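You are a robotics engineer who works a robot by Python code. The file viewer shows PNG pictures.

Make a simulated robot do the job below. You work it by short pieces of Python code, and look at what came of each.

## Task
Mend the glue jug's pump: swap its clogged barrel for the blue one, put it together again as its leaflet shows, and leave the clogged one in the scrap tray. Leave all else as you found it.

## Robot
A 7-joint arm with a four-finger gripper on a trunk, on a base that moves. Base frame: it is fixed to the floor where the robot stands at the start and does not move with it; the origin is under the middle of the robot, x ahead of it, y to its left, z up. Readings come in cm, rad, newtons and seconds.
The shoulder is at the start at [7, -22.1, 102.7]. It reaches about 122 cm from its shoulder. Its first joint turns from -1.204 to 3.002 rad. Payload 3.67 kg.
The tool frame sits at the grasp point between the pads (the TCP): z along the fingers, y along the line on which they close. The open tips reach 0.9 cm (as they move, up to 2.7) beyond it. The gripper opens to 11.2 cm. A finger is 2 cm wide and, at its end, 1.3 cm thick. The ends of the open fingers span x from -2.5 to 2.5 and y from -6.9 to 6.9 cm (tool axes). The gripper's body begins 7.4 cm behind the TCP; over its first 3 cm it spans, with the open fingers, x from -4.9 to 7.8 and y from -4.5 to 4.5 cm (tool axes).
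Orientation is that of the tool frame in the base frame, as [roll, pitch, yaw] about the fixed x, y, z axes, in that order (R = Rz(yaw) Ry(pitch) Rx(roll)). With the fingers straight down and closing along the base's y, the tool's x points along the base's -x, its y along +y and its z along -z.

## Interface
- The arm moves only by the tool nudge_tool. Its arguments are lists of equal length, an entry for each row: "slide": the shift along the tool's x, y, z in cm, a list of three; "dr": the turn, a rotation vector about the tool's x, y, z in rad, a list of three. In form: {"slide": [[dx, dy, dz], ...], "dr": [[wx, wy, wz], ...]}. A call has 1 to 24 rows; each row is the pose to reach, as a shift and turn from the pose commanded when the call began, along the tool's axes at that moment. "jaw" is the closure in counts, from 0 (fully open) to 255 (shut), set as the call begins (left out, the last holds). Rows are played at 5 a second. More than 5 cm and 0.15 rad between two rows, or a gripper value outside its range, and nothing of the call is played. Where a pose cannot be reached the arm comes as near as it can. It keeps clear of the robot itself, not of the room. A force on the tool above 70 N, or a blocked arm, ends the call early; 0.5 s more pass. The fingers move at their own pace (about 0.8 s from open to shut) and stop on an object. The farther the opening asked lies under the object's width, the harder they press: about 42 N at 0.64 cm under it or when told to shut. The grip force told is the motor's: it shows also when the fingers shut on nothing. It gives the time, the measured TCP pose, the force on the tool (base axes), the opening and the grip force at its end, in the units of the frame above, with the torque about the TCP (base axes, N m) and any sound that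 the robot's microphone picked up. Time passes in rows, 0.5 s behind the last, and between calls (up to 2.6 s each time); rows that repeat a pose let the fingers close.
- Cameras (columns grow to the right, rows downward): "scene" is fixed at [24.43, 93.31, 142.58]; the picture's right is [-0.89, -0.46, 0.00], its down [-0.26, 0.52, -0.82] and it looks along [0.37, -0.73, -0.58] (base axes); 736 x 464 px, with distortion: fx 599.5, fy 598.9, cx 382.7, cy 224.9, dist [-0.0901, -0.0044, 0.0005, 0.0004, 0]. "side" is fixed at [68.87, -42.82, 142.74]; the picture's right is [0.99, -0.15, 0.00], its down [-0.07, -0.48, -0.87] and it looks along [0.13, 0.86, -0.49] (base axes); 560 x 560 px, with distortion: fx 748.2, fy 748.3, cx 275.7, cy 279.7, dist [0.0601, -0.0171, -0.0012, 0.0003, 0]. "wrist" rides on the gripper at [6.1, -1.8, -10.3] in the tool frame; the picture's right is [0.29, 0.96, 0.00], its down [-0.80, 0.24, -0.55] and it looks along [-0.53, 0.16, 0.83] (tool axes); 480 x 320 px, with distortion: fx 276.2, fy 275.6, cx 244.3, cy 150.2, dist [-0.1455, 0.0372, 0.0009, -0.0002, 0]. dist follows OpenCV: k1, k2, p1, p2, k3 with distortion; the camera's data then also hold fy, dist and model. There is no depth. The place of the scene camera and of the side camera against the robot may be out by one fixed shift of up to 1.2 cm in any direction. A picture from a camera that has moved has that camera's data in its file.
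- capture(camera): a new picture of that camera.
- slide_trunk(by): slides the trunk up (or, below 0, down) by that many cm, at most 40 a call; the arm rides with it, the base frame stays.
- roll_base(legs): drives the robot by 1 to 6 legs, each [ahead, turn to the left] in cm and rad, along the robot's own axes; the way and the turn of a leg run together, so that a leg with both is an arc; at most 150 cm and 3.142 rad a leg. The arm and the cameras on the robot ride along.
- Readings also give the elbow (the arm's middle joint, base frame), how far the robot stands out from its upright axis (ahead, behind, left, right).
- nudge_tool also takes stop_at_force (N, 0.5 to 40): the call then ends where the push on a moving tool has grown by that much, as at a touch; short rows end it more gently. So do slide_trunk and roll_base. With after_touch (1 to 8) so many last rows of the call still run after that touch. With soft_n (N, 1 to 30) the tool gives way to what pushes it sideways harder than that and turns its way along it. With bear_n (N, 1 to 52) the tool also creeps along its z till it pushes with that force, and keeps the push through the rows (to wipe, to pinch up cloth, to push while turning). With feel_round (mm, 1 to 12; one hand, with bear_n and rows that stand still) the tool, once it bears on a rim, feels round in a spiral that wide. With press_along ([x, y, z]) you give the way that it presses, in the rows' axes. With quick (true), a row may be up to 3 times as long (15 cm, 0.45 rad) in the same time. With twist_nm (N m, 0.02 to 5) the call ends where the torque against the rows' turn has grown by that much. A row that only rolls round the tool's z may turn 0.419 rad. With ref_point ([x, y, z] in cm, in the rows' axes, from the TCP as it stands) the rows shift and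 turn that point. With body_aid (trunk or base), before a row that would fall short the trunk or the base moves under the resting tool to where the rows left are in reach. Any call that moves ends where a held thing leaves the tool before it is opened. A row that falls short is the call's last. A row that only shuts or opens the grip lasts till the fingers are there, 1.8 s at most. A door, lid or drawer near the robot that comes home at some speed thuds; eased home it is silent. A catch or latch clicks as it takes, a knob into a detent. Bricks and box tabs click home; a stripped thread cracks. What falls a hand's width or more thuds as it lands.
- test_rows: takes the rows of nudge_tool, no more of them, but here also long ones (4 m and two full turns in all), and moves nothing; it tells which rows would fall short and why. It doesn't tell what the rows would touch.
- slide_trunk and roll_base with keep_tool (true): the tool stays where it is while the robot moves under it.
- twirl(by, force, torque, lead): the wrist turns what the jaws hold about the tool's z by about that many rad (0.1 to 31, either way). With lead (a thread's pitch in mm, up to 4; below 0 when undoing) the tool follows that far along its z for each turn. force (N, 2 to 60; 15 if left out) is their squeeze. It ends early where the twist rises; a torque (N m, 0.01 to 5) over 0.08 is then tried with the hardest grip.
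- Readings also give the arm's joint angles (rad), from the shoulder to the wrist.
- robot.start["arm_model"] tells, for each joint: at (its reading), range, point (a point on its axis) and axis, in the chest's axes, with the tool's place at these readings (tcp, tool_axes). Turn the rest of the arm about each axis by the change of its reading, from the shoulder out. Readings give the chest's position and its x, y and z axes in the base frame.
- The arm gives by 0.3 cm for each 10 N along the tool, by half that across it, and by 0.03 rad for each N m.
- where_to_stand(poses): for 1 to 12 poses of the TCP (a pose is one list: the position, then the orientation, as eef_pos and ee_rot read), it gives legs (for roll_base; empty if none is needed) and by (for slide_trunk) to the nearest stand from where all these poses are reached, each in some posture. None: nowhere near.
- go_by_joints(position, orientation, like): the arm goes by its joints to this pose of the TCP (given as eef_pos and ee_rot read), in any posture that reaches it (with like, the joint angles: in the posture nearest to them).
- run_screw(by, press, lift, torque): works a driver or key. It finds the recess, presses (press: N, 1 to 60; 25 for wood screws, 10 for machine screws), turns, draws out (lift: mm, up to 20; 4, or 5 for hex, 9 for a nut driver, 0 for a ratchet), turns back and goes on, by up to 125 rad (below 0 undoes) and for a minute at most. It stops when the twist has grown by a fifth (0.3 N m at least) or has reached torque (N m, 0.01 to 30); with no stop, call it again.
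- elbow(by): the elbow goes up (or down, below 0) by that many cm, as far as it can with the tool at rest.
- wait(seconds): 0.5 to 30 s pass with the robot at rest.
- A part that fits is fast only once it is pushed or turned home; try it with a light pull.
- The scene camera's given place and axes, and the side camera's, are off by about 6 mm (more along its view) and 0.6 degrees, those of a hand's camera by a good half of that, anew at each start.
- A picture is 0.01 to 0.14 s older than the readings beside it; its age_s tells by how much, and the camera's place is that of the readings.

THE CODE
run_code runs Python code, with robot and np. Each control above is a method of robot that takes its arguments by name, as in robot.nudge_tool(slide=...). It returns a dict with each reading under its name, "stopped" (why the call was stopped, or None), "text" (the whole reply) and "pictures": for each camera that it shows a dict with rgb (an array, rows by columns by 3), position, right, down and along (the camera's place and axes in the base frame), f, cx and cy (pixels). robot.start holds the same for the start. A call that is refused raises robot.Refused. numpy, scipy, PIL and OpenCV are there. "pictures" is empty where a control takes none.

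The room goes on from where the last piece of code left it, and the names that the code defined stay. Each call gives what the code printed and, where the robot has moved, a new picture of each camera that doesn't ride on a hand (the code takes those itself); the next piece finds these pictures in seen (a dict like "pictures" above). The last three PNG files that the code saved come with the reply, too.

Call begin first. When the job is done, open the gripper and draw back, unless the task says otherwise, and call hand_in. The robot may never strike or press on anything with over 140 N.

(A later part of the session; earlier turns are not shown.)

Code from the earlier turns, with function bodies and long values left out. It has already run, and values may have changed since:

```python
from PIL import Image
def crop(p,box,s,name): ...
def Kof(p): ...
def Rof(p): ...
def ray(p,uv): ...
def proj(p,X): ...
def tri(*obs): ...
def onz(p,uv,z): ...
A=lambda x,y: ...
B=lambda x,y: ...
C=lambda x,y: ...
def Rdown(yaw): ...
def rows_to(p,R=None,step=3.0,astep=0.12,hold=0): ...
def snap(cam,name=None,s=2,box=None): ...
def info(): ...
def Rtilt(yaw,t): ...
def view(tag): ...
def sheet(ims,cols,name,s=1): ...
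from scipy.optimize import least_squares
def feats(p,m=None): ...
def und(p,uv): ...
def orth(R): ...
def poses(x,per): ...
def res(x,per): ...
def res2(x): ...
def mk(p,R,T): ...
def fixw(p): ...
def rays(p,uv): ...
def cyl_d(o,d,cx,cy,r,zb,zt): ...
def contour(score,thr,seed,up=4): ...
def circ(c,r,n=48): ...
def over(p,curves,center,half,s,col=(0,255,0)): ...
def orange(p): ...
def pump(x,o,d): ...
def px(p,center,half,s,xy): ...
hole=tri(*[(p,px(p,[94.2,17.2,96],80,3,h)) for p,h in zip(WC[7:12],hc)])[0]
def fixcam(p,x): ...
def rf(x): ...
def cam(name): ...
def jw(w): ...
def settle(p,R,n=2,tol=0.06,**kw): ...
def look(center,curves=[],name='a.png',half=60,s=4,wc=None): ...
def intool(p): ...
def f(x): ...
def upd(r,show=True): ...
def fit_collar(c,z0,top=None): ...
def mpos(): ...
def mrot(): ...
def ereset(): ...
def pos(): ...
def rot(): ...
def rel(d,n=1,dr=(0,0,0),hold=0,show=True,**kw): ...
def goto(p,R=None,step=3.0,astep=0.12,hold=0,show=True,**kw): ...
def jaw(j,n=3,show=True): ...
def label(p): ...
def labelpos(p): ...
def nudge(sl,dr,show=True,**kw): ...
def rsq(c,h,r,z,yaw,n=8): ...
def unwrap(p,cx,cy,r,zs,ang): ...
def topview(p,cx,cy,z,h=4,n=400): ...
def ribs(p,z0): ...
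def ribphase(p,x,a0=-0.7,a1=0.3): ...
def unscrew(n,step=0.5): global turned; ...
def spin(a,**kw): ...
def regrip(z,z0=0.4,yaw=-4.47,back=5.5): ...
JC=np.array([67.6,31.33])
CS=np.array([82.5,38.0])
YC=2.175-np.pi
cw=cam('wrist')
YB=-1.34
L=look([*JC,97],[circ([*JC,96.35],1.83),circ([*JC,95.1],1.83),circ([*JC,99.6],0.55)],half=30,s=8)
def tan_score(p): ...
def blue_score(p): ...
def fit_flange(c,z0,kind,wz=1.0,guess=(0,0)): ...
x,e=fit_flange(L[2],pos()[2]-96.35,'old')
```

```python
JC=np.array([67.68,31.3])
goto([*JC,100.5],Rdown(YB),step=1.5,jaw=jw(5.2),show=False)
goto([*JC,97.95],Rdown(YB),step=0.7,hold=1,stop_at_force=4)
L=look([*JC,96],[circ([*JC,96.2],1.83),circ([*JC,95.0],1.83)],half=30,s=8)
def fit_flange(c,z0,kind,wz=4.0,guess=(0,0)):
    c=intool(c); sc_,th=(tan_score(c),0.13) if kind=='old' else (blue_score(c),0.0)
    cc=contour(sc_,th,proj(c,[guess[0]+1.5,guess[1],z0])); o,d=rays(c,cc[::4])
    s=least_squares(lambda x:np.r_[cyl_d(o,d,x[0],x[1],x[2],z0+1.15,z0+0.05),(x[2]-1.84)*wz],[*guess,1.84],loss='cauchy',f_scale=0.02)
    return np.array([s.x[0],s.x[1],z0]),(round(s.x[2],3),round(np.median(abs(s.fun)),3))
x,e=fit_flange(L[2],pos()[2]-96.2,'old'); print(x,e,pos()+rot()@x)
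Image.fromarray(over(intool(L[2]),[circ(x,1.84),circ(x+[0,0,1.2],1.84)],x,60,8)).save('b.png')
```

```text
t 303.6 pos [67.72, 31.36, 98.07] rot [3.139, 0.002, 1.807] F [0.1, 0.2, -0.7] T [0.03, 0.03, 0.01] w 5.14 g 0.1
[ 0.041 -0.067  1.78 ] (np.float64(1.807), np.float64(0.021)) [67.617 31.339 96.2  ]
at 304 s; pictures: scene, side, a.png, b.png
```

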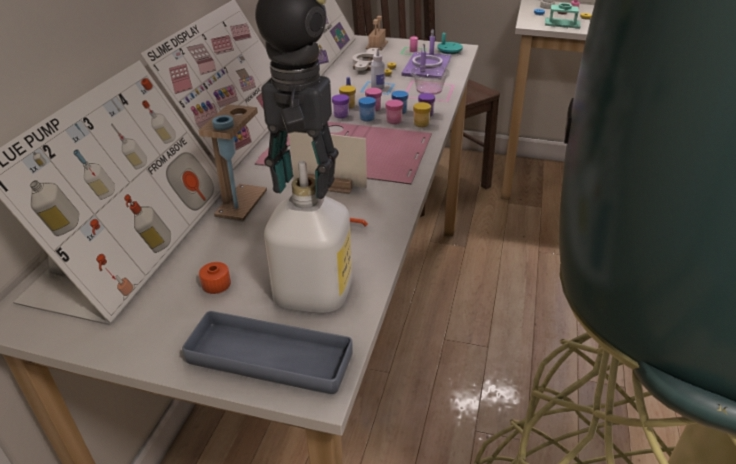

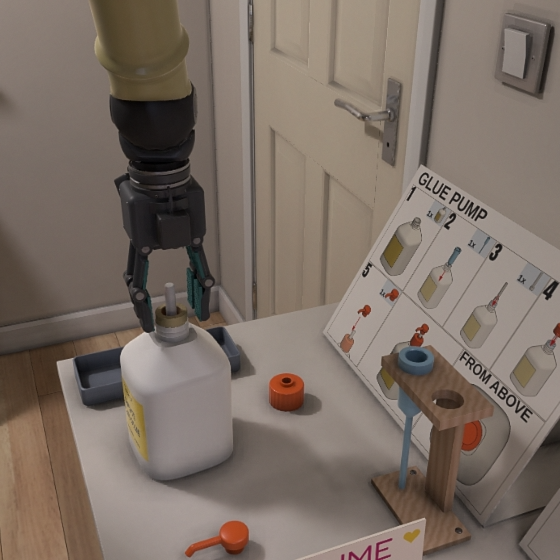

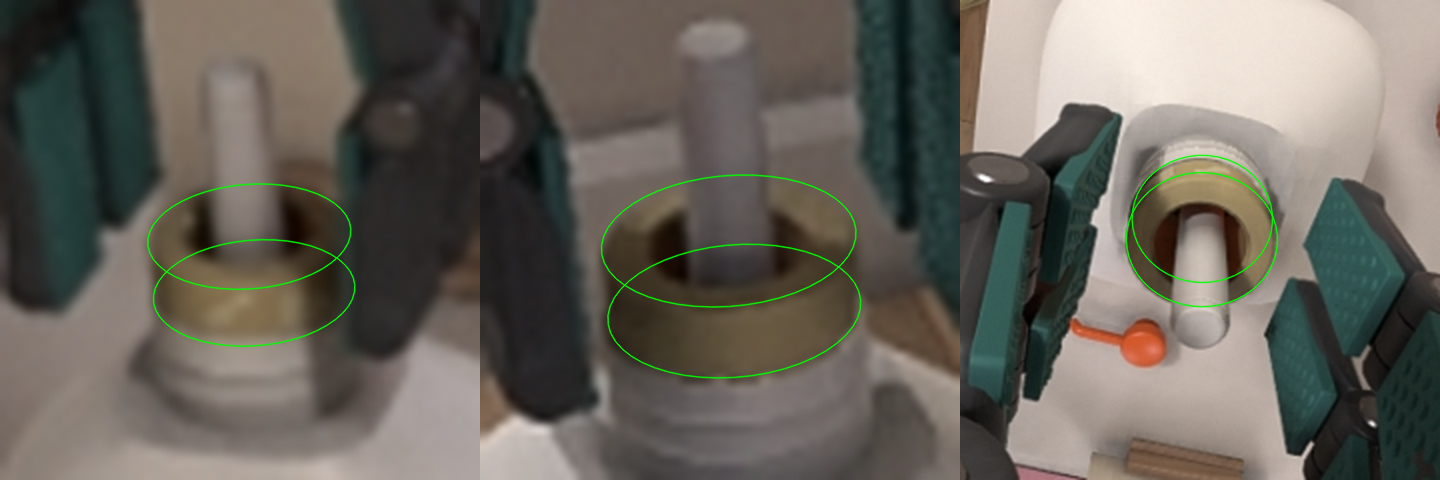

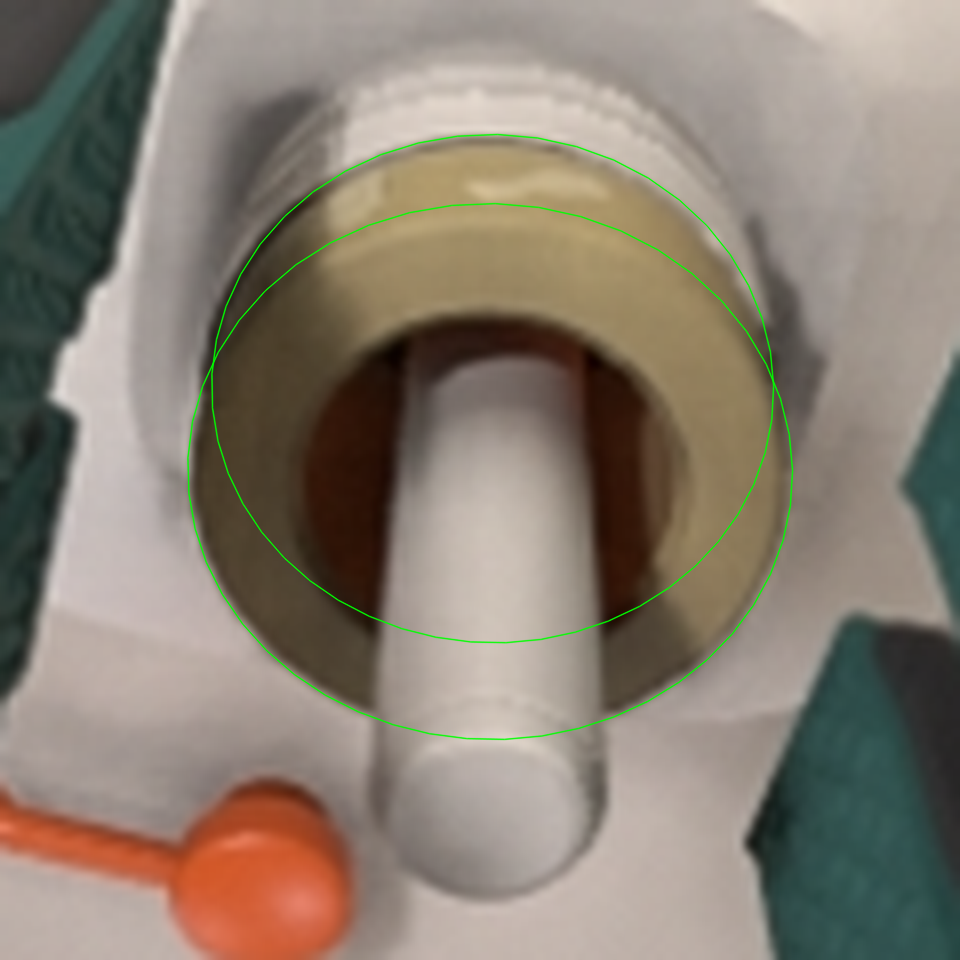

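```python
rel([0.03,-0.06,0.05],hold=1)
jaw(jw(3.0),6)
old_grip=(pos(),rot())
r=rel([0,0,-0.6],6,hold=1,stop_at_force=6)
if not r['stopped']: r=rel([0,0,-3],10,hold=1,stop_at_force=4)
L=look([*JC,97],[],half=60,s=4)
```

```text
t 304.1 pos [67.74, 31.3, 97.9] rot [3.14, 0.002, 1.807] F [0.3, 0.8, 0.2] T [-0.01, -0.01, 0.02] w 5.14 g 0.1
t 305.7 pos [67.71, 31.22, 97.84] rot [3.138, 0.0, 1.806] F [0.0, 0.3, 0.7] T [0.02, -0.03, 0.01] w 3.53 g 24.4
   >> ['mean force: [-0.24, -0.02, 0.76]']
t 307.3 pos [67.65, 31.15, 98.49] rot [3.138, 0.0, 1.804] F [0.3, -0.6, -0.7] T [0.0, 0.0, 0.02] w 3.53 g 24.8
t 309.8 pos [67.65, 31.27, 101.62] rot [3.139, 0.0, 1.804] F [-0.4, -0.5, -0.9] T [0.0, 0.02, 0.02] w 3.53 g 24.5
at 310 s; pictures: scene, side, a.png
```

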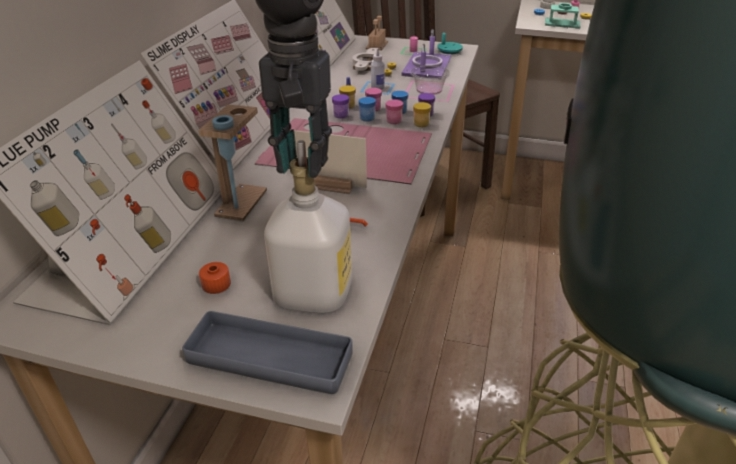

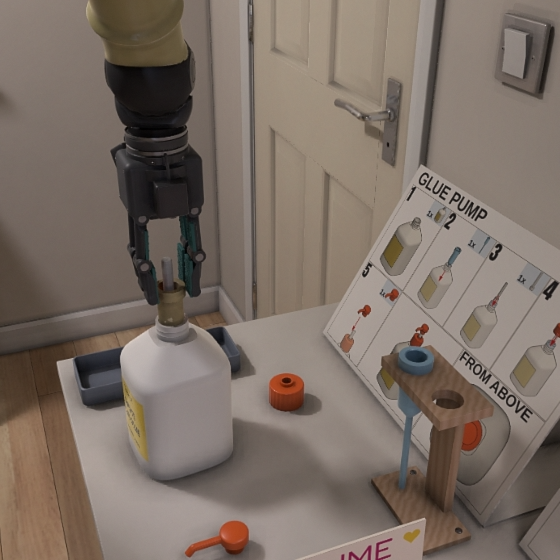

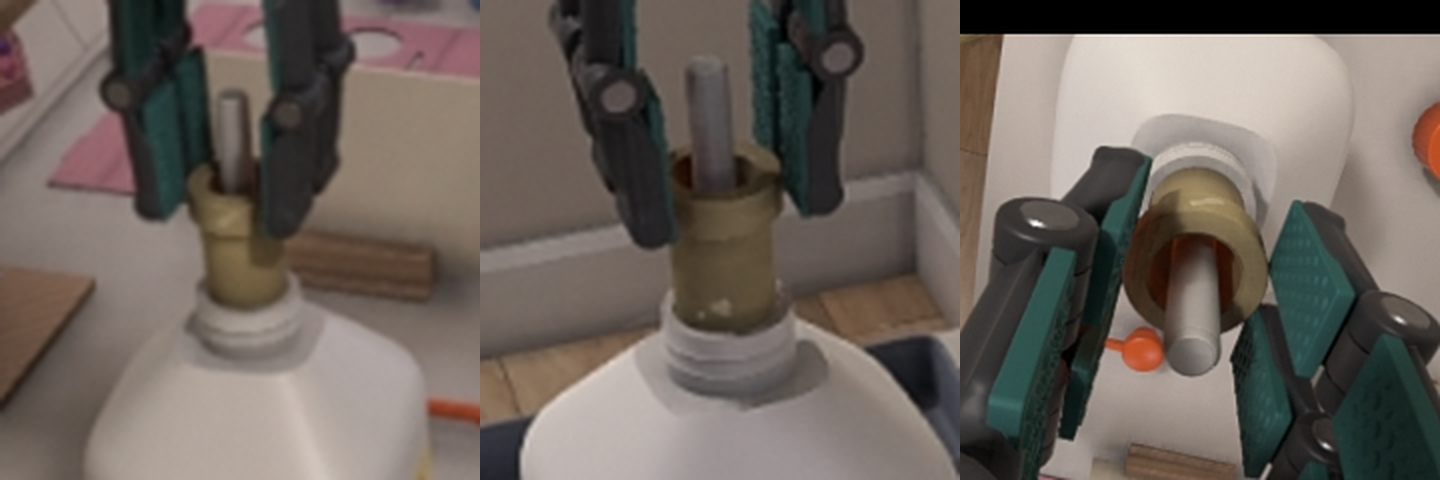

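```python
jaw(jw(2.85),3,False)
goto([*JC,110],Rdown(YB),step=0.7,stop_at_force=4)
goto([*JC,119.5],Rdown(YB),step=0.7,stop_at_force=4,hold=2); info()
T=lambda q:pos()+np.array(q,float)@rot().T
L=look(T([0,0,14]),[T([[0,0,1.7],[0,0,20.6]]),circ([*JC,95],1.5)],half=120,s=2,wc=T([0,0,5]))
a,b=L[:2]
sheet([over(p,[T([[0,0,20.6]]),circ([*JC,95],1.5)],T([0,0,20.6]),40,8) for p in (a,b)],2,'b.png')
```

```text
t 314.5 pos [67.91, 31.17, 109.96] rot [-3.14, 0.003, 1.8] F [-0.5, -0.6, -0.1] T [0.03, -0.02, -0.02] w 3.53 g 40.7
t 318.8 pos [67.83, 31.25, 119.37] rot [-3.142, 0.003, 1.8] F [1.0, -0.2, -0.8] T [0.0, 0.02, 0.0] w 3.53 g 40.3
   >> ['mean force: [0.18, -0.12, -0.16]']
{'joint angles': [2.649, 0.398, 0.686, 2.176, 2.374, 0.948, -0.616], 'elbow': [49.95, -5.11, 167.66], 'trunk travel left (down, up)': [-70.7, 13.3], 'robot x, y, heading': [11.82, 30.42, 0.139], 'stands out': [61.6, 28.0, 30.0, 49.3]}
at 319 s; pictures: scene, side, a.png, b.png
```

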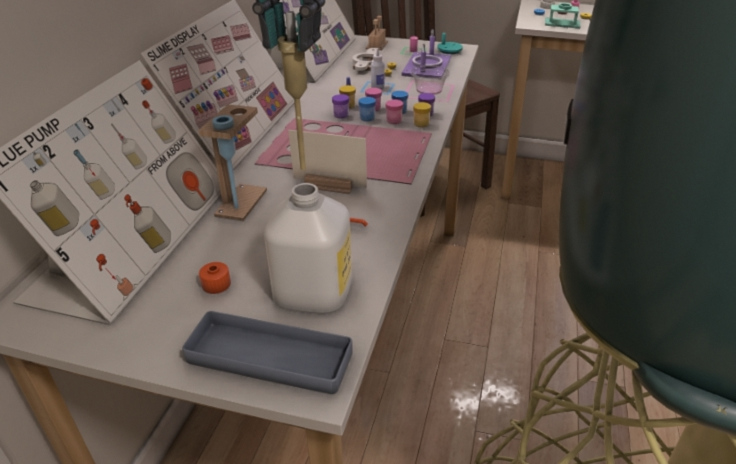

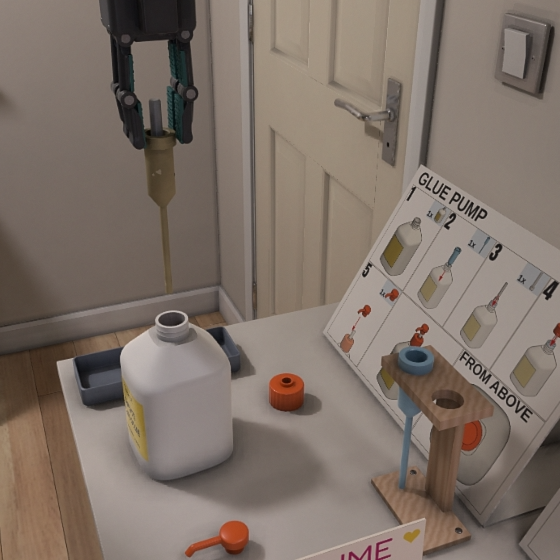

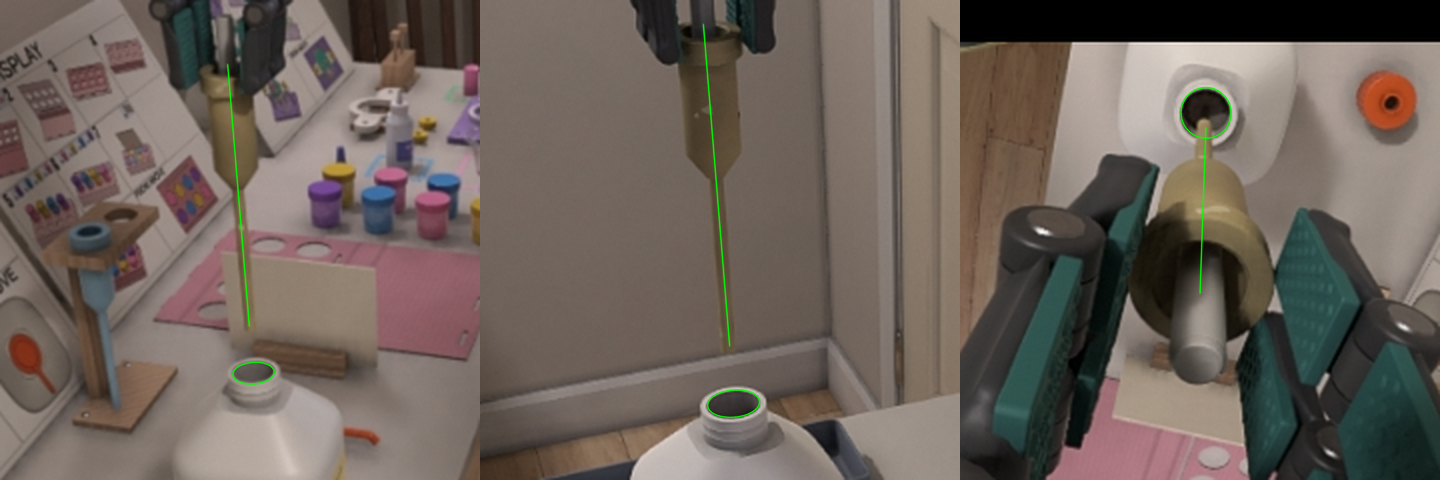

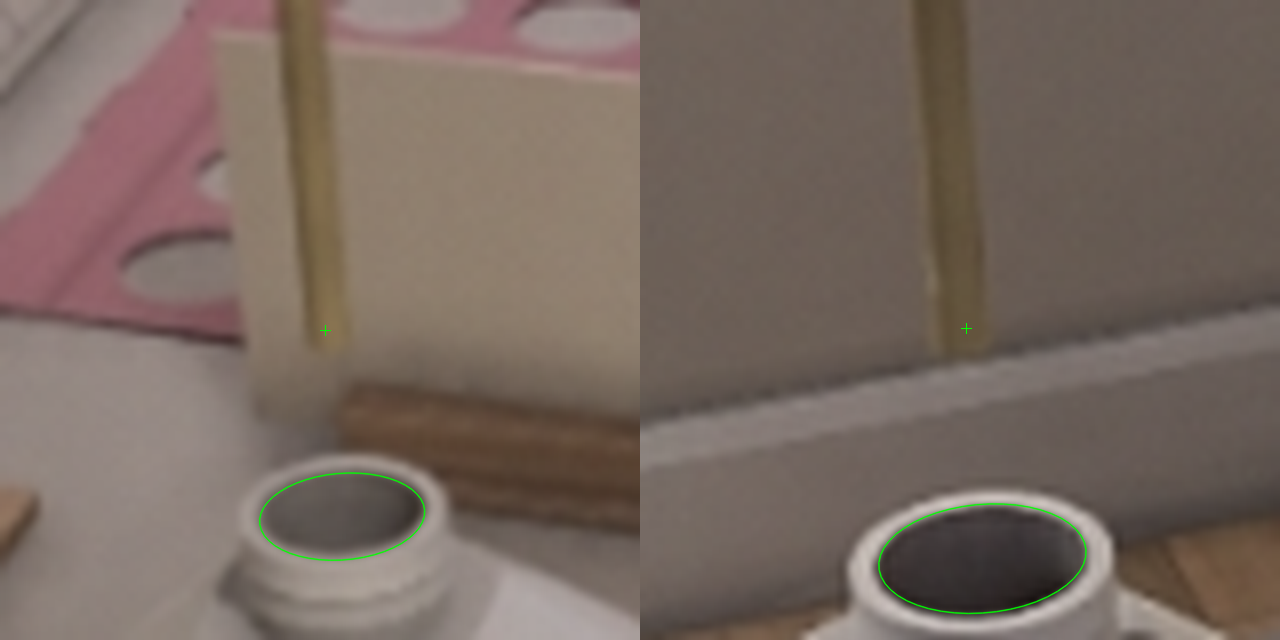

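```python
HO=hole[:2].copy()
goto([*HO,119.5],Rdown(YB),step=2.0,show=False)
upd(robot.elbow(by=8),False)
goto([*HO,118],Rdown(YB),hold=1,show=False); goto([*HO,117],Rdown(YB),hold=2); info()
L=look(T([0,0,14]),[T([[0,0,1.7],[0,0,20.8]]),circ(hole,1.57)],half=120,s=2,wc=T([0,0,5]))
sheet([over(p,[T([[0,0,20.8]]),circ(hole,1.57)],T([0,0,20.8]),30,8) for p in L],3,'b.png')
```

```text
t 326.1 pos [94.44, 12.82, 117.05] rot [-3.139, 0.001, 1.8] F [-0.1, -0.5, 0.1] T [0.0, 0.0, -0.04] w 3.53 g 40.4
   >> ['mean force: [0.33, -0.2, -0.15]']
{'joint angles': [2.508, 0.353, 0.243, 1.644, 2.618, 0.977, -1.354], 'elbow': [56.26, -3.35, 163.4], 'trunk travel left (down, up)': [-70.7, 13.3], 'robot x, y, heading': [11.82, 30.42, 0.139], 'stands out': [85.4, 28.0, 30.0, 47.8]}
at 326 s; pictures: scene, side, a.png, b.png
```

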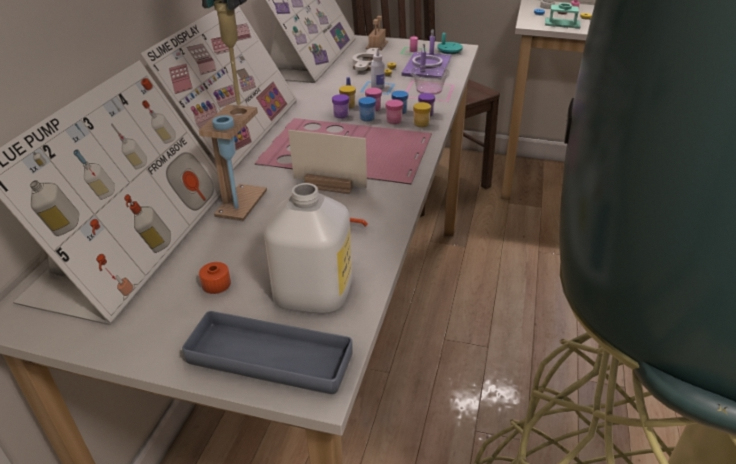

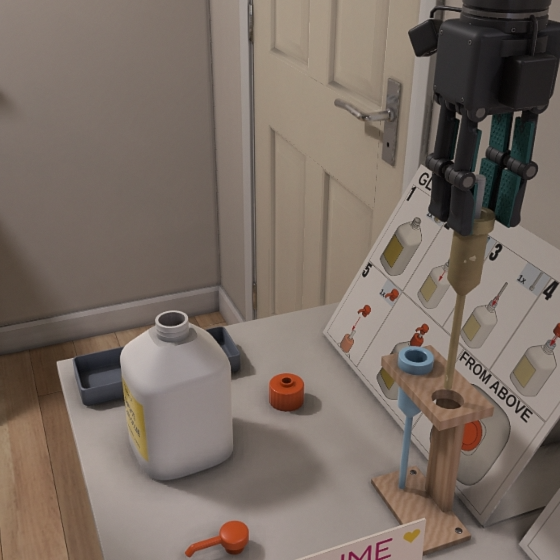

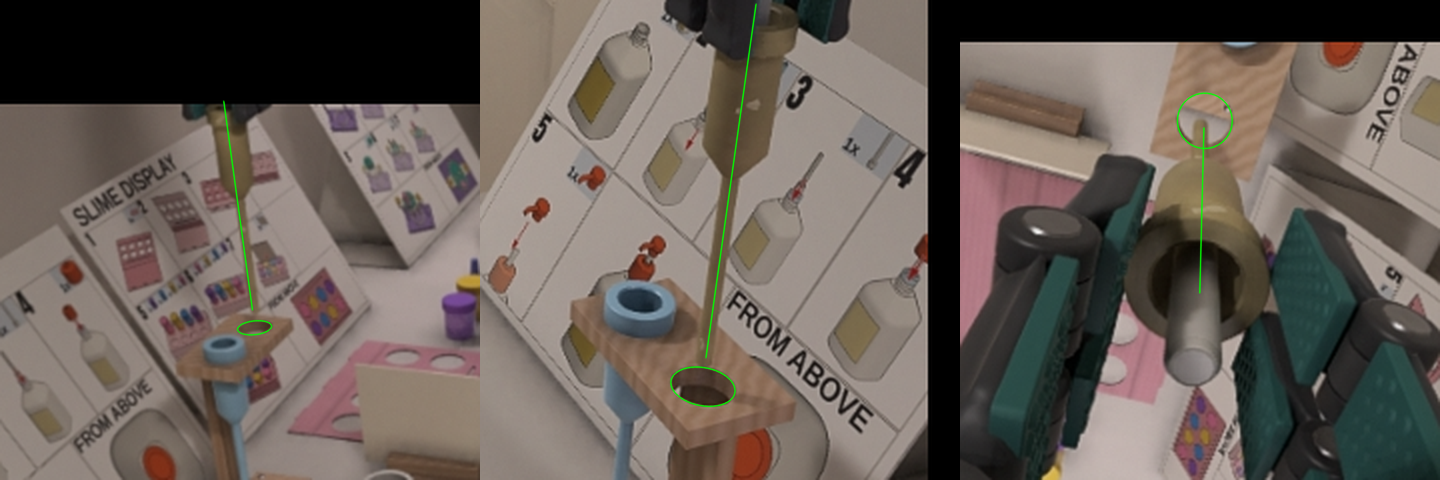

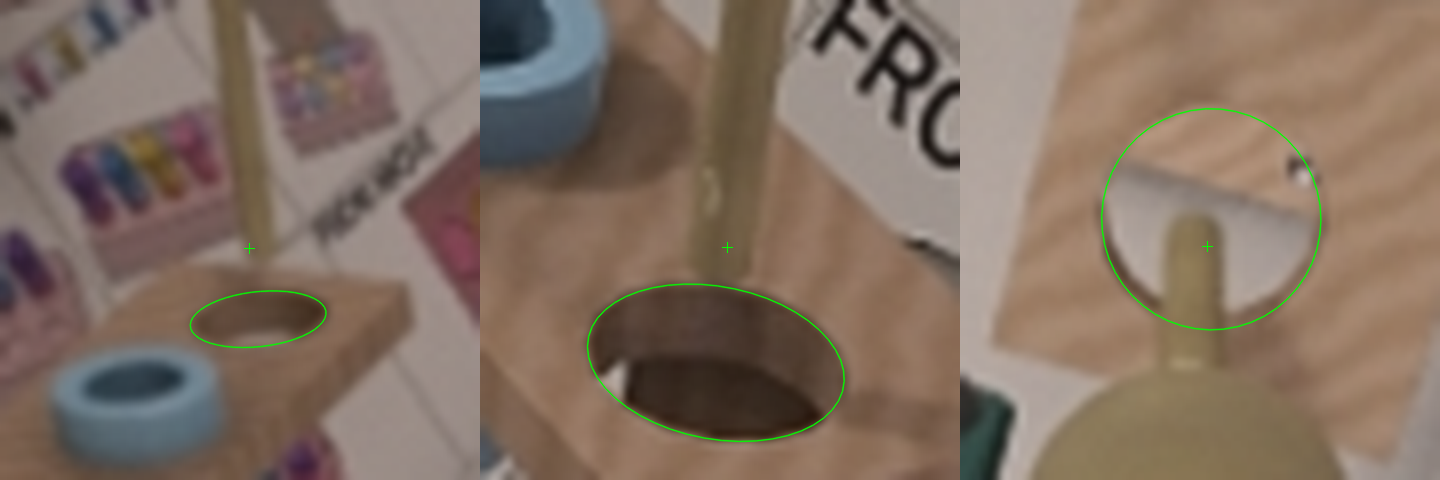

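```python
r=goto([*HO,106],Rdown(YB),step=0.6,stop_at_force=3)
if not r['stopped']: r=goto([*HO,102],Rdown(YB),step=0.25,stop_at_force=3)
if not r['stopped']: r=goto([*HO,98.3],Rdown(YB),step=0.4,stop_at_force=3)
if not r['stopped']: r=rel([0,0,1.3],11,stop_at_force=2.5)
L=look([*HO,88],[circ(hole,1.57)],half=80,s=3,wc=T([0,0,2]))
```

```text
t 331.0 pos [94.64, 12.87, 105.98] rot [-3.139, 0.001, 1.8] F [0.0, -0.3, -0.4] T [-0.03, 0.03, -0.02] w 3.53 g 40.7
t 335.1 pos [94.6, 12.76, 102.0] rot [3.14, 0.001, 1.801] F [1.3, 0.8, -0.6] T [0.04, -0.1, -0.01] w 3.53 g 40.7
t 337.5 pos [94.61, 12.93, 98.4] rot [-3.141, 0.002, 1.801] F [0.9, -1.1, -0.8] T [-0.03, 0.01, 0.01] w 3.53 g 40.6
t 339.2 pos [94.46, 12.79, 97.89] rot [3.141, 0.0, 1.801] F [1.0, 0.4, 0.4] T [0.02, -0.06, 0.0] w 3.53 g 40.1
   >> ["stopped in row 6: the force on the tool changed by as much as was asked; the commanded pose now lies on the row's line, as far along as the tool got"]
at 339 s; pictures: scene, side, a.png
```

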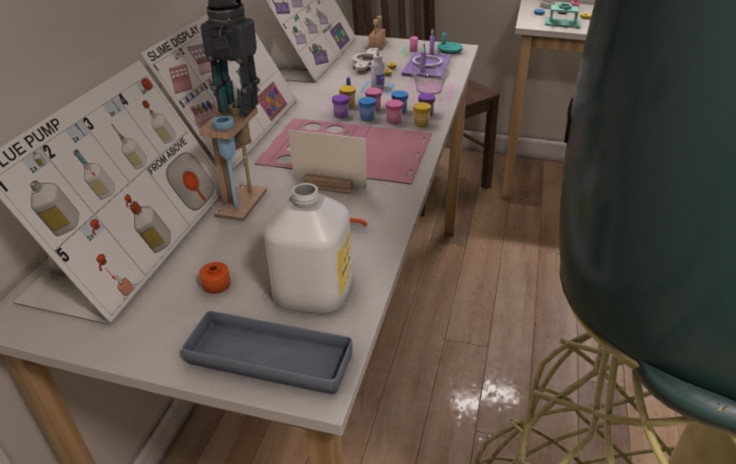

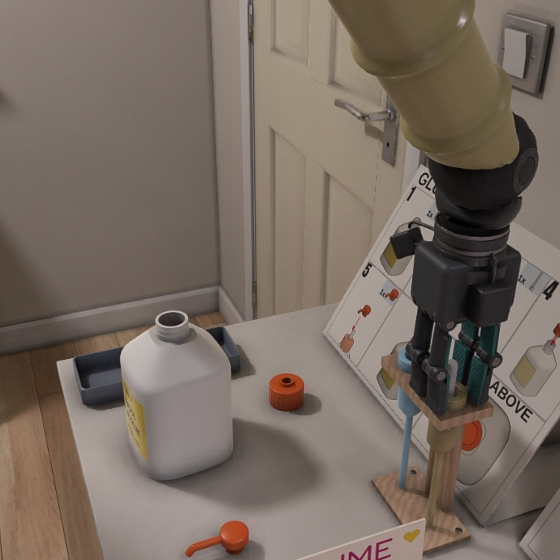

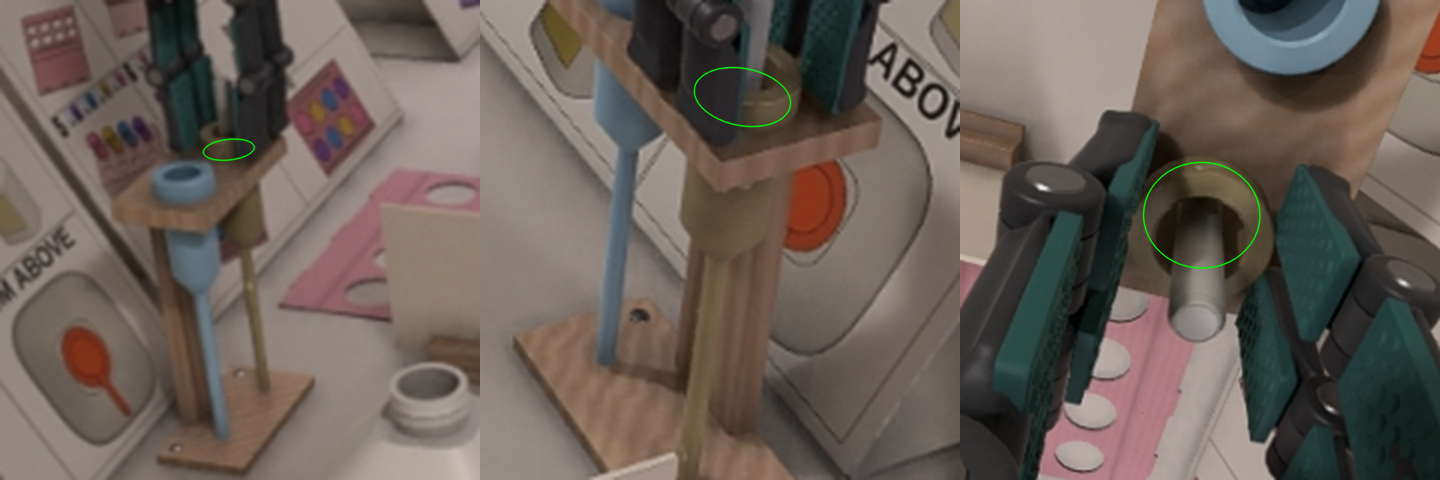

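```python
rel([0,0,0.15],2,hold=2)
rel([0,0,0.15],2,hold=2)
```

```text
t 340.0 pos [94.47, 12.8, 97.88] rot [3.141, 0.002, 1.801] F [0.4, 0.4, 3.4] T [0.03, -0.04, 0.01] w 3.53 g 40.8
   >> ['mean force: [0.24, -0.81, 3.11]']
t 340.9 pos [94.47, 12.8, 97.88] rot [3.141, 0.002, 1.801] F [-0.7, 0.0, 4.9] T [-0.04, -0.04, -0.02] w 3.53 g 40.6
   >> ['mean force: [-1.52, 0.29, 5.48]']
at 341 s; pictures: scene, side
```

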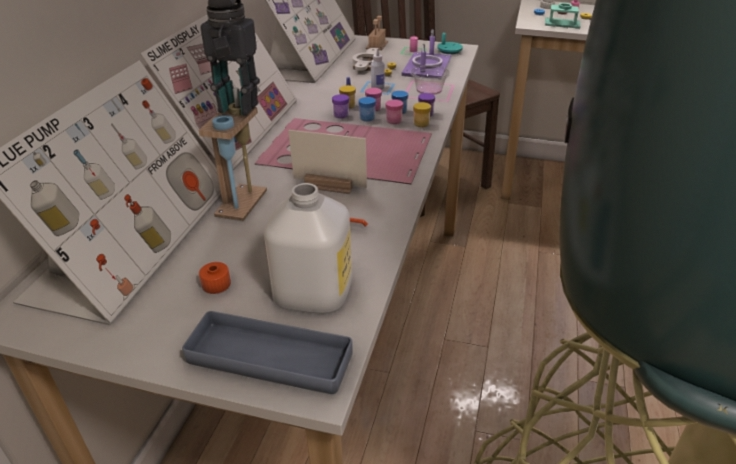

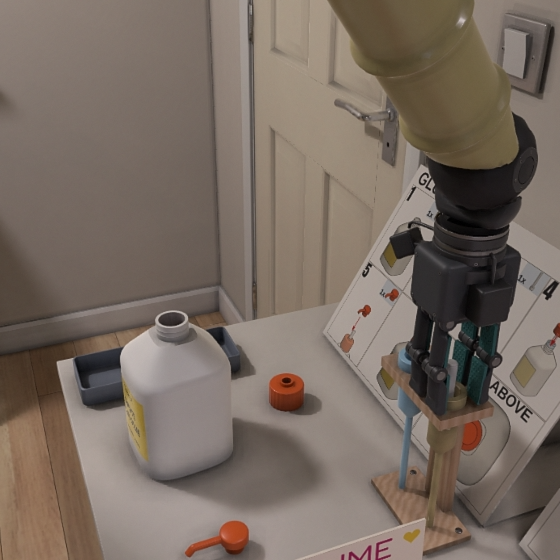

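```python
rel([0,0,-0.22],2,hold=1,show=False)
jaw(jw(4.1),3); jaw(jw(5.2),2,False)
rel([0,0,-6.5],5,hold=1)
BL=np.array([93.17,18.84])
L=look([94,15.5,96],[circ([*HO,95.75],1.83),circ([*BL,95.75],1.83)],half=48,s=5)
```

```text
t 342.6 pos [94.56, 12.91, 97.8] rot [3.141, 0.0, 1.801] F [0.6, -0.1, -0.4] T [-0.01, 0.0, 0.01] w 4.12 g 0.0
   >> ['mean force: [-0.11, -0.17, 0.22]']
t 345.0 pos [94.54, 12.82, 104.13] rot [3.141, 0.0, 1.801] F [-0.6, 0.3, 0.3] T [0.03, 0.01, -0.01] w 5.2 g 0.1
at 345 s; pictures: scene, side, a.png
```

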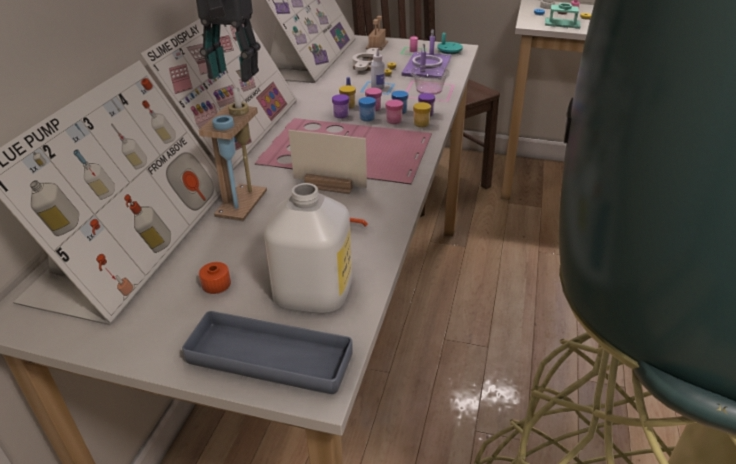

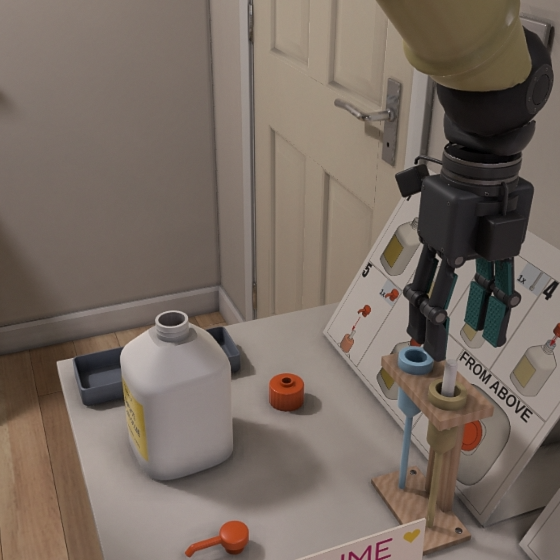

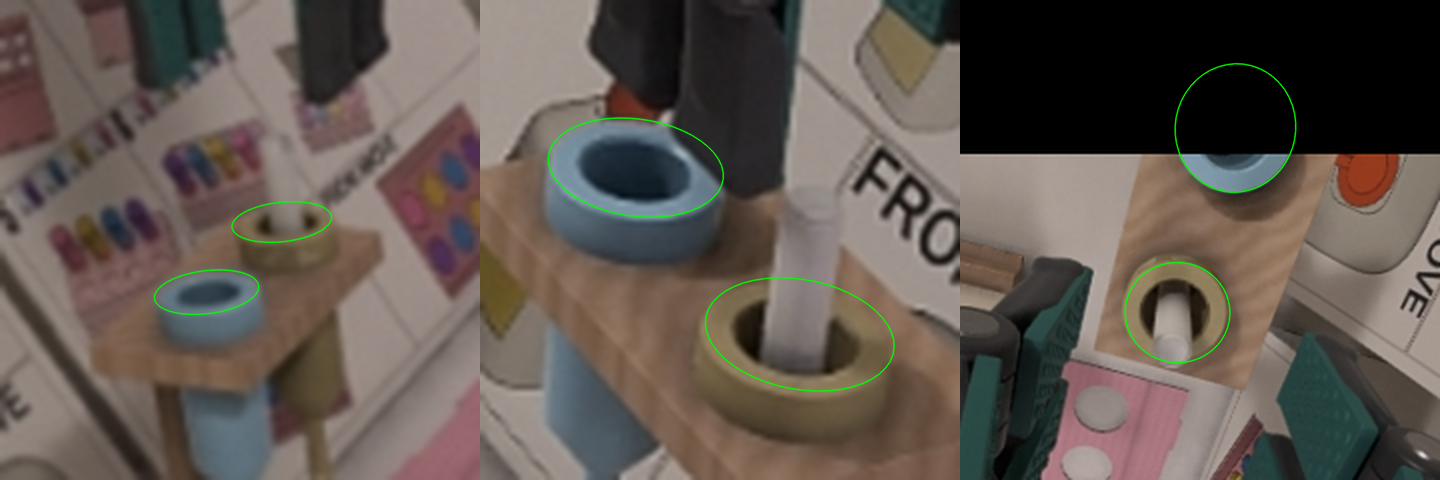

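```python
goto([*BL,104],Rdown(YB),step=2,show=False)
goto([*BL,100],Rdown(YB),step=1.5,show=False,stop_at_force=4)
goto([*BL,97.55],Rdown(YB),step=0.5,hold=1,stop_at_force=3)
L=look([*BL,96],[circ([*BL,95.8],1.83)],half=30,s=8)
for z0 in (1.6,1.8,2.0): print(fit_flange(L[2],z0,'blue'))
x,e=fit_flange(L[2],pos()[2]-95.8,'blue'); print(x,e,pos()+rot()@x)
Image.fromarray(over(intool(L[2]),[circ(x,1.84),circ(x+[0,0,1.2],1.84)],x,60,8)).save('b.png')
```

```text
t 349.7 pos [93.15, 18.73, 97.52] rot [-3.141, 0.0, 1.801] F [0.7, 0.0, -0.1] T [-0.01, -0.02, 0.03] w 5.2 g 0.0
(array([0.136, 0.071, 1.6  ]), (np.float64(1.812), np.float64(0.012)))
(array([0.037, 0.1  , 1.8  ]), (np.float64(1.844), np.float64(0.011)))
(array([-0.061,  0.129,  2.   ]), (np.float64(1.877), np.float64(0.01)))
[0.065 0.092 1.744] (np.float64(1.836), np.float64(0.011)) [93.241 18.902 95.8  ]
at 350 s; pictures: scene, side, a.png, b.png
```

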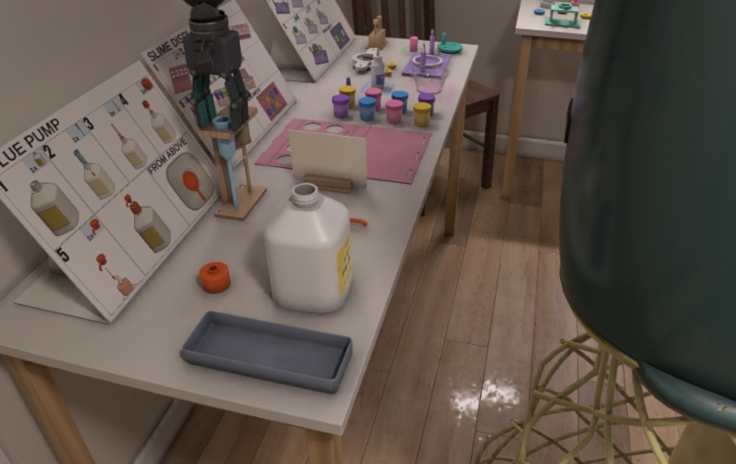

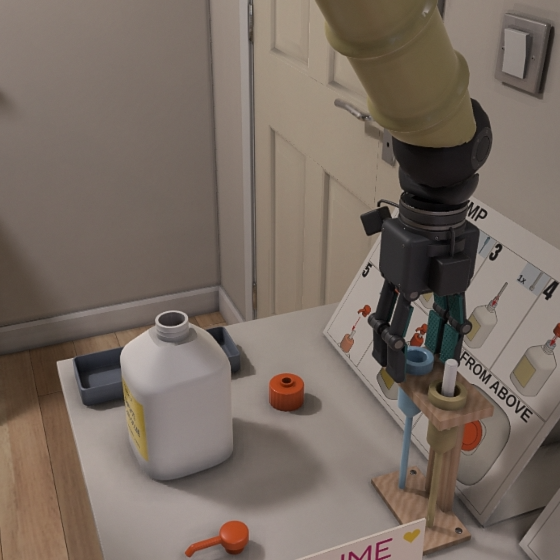

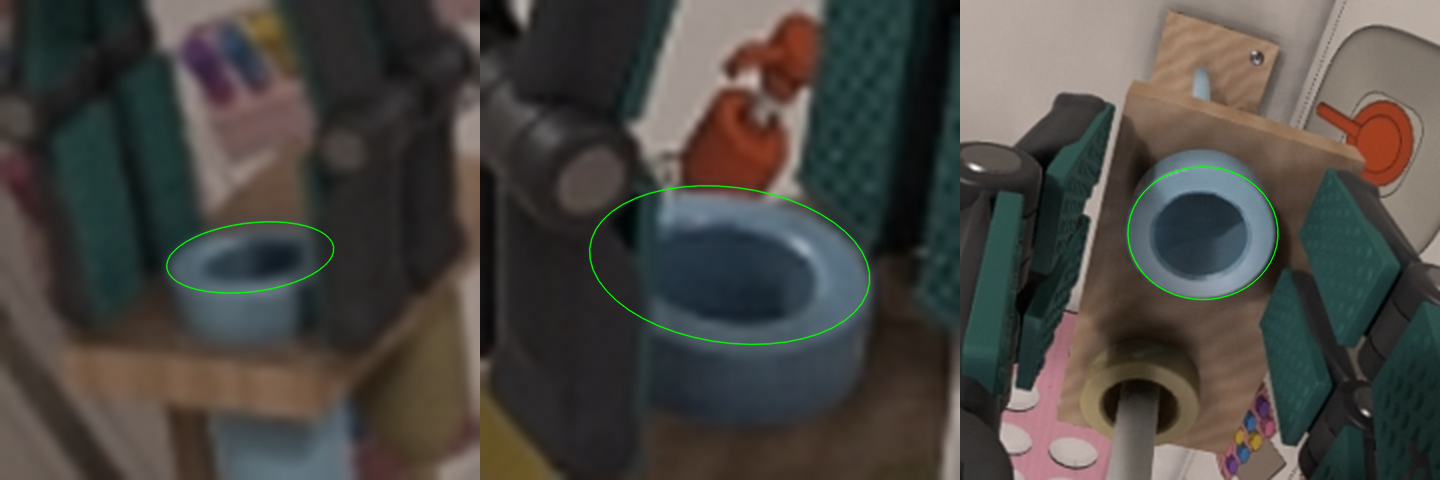

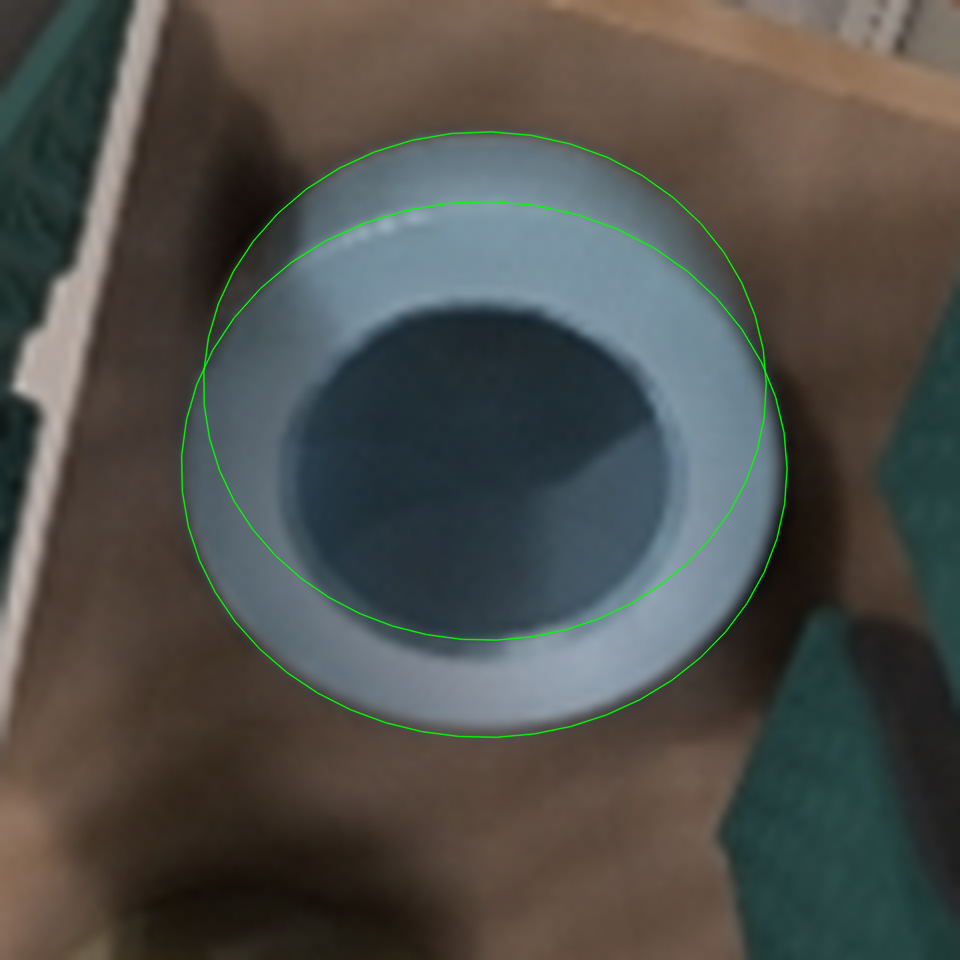

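```python
rel([0.04,0.09,0.05],hold=1,show=False)
jaw(jw(2.85),6)
r=rel([0,0,-1.0],5,hold=1,stop_at_force=5)
if not r['stopped']: r=goto([pos()[0],pos()[1],108],Rdown(YB),step=0.6,stop_at_force=4)
if not r['stopped']: r=goto([pos()[0],pos()[1],119.5],Rdown(YB),step=1.0,stop_at_force=4,hold=1)
if not r['stopped']:
    goto([*JC,119.5],Rdown(YB),step=2.0,show=False)
    goto([*JC,118],Rdown(YB),hold=1,show=False); goto([*JC,117.2],Rdown(YB),hold=2); info()
L=look(T([0,0,14]),[T([[0,0,1.7],[0,0,20.6]]),circ([*JC,94.85],1.5)],half=120,s=2,wc=T([0,0,5]))
sheet([over(p,[T([[0,0,20.6]]),circ([*JC,94.85],1.5)],T([0,0,20.6]),30,8) for p in L],3,'b.png')
```

```text
t 352.0 pos [93.28, 18.89, 97.45] rot [3.14, 0.0, 1.8] F [0.2, 0.7, 0.8] T [0.02, 0.0, -0.02] w 3.44 g 24.9
   >> ['mean force: [0.07, -0.1, 0.87]']
t 353.4 pos [93.16, 18.93, 98.52] rot [3.14, 0.0, 1.8] F [-0.9, 0.5, -0.7] T [0.0, -0.01, -0.01] w 3.44 g 25.0
t 357.7 pos [93.26, 18.92, 108.05] rot [3.139, 0.002, 1.8] F [0.4, 0.6, 0.2] T [-0.01, -0.02, -0.02] w 3.44 g 25.4
t 362.9 pos [93.22, 18.9, 119.44] rot [3.14, 0.002, 1.8] F [0.9, -0.1, -0.5] T [0.05, 0.02, -0.01] w 3.44 g 24.9
t 368.3 pos [67.62, 31.19, 117.46] rot [3.139, -0.008, 1.799] F [-0.8, 0.2, 0.5] T [-0.05, -0.04, -0.04] w 3.44 g 24.9
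   >> ['mean force: [-0.03, 0.04, -0.96]']
{'joint angles': [2.623, 0.394, 0.67, 2.197, 2.337, 0.899, -0.593], 'elbow': [51.47, -4.76, 167.19], 'trunk travel left (down, up)': [-70.9, 13.1], 'robot x, y, heading': [11.82, 30.42, 0.139], 'stands out': [61.3, 28.0, 30.0, 49.2]}
at 368 s; pictures: scene, side, a.png, b.png
```

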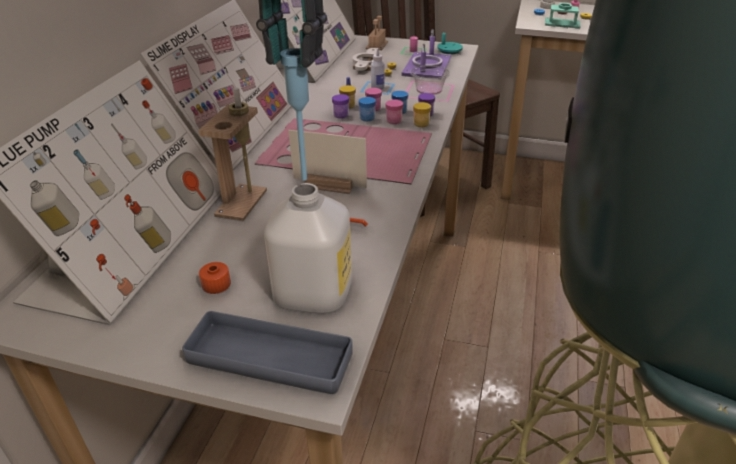

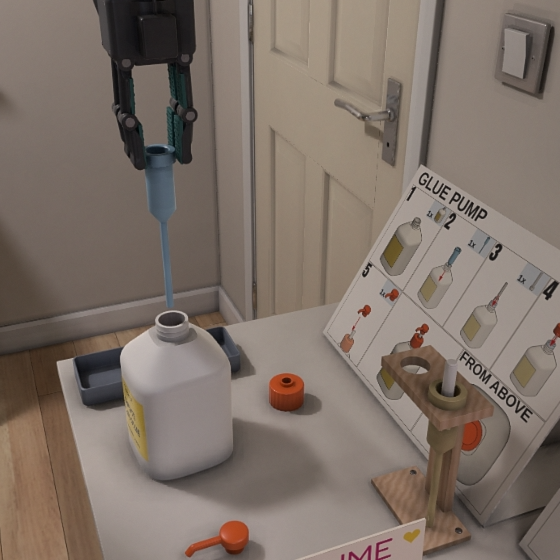

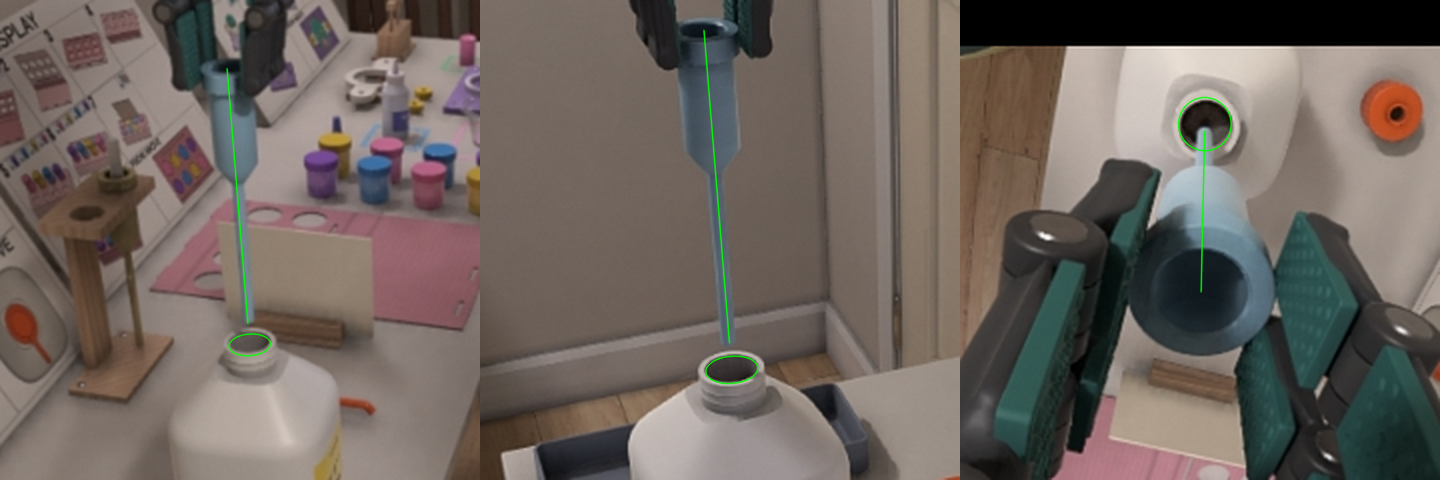

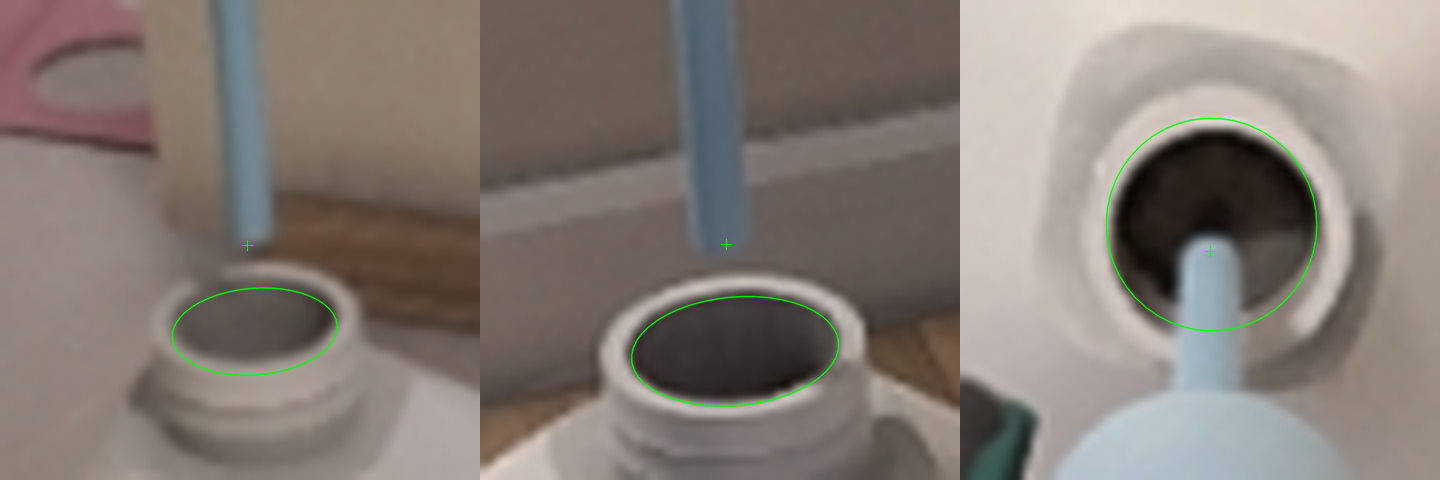

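```python
JC=np.array([67.72,31.28])
r=goto([*JC,106.5],Rdown(YB),step=0.6,stop_at_force=3)
if not r['stopped']: r=goto([*JC,102],Rdown(YB),step=0.25,stop_at_force=3)
if not r['stopped']: r=goto([*JC,98.6],Rdown(YB),step=0.4,stop_at_force=3)
if not r['stopped']: r=rel([0,0,1.3],11,stop_at_force=3)
L=look([*JC,96],[circ([*JC,96.2],1.83),circ([*JC,95.0],1.83)],half=30,s=8)
```

```text
t 373.0 pos [67.72, 31.17, 106.4] rot [-3.141, -0.002, 1.807] F [0.3, -0.1, -1.0] T [0.04, -0.01, 0.04] w 3.44 g 25.5
t 377.1 pos [67.47, 31.28, 101.82] rot [3.14, -0.002, 1.807] F [1.2, 0.2, -1.6] T [0.01, -0.08, 0.0] w 3.44 g 24.9
t 379.2 pos [67.79, 31.25, 98.68] rot [3.14, -0.002, 1.807] F [0.0, -0.2, 0.5] T [0.0, 0.03, 0.02] w 3.44 g 25.2
t 381.5 pos [67.68, 31.18, 97.9] rot [3.14, -0.002, 1.807] F [0.5, -0.5, 1.4] T [0.03, 0.02, 0.0] w 3.44 g 24.8
   >> ["stopped in row 9: the force on the tool changed by as much as was asked; the commanded pose now lies on the row's line, as far along as the tool got"]
at 381 s; pictures: scene, side, a.png
```

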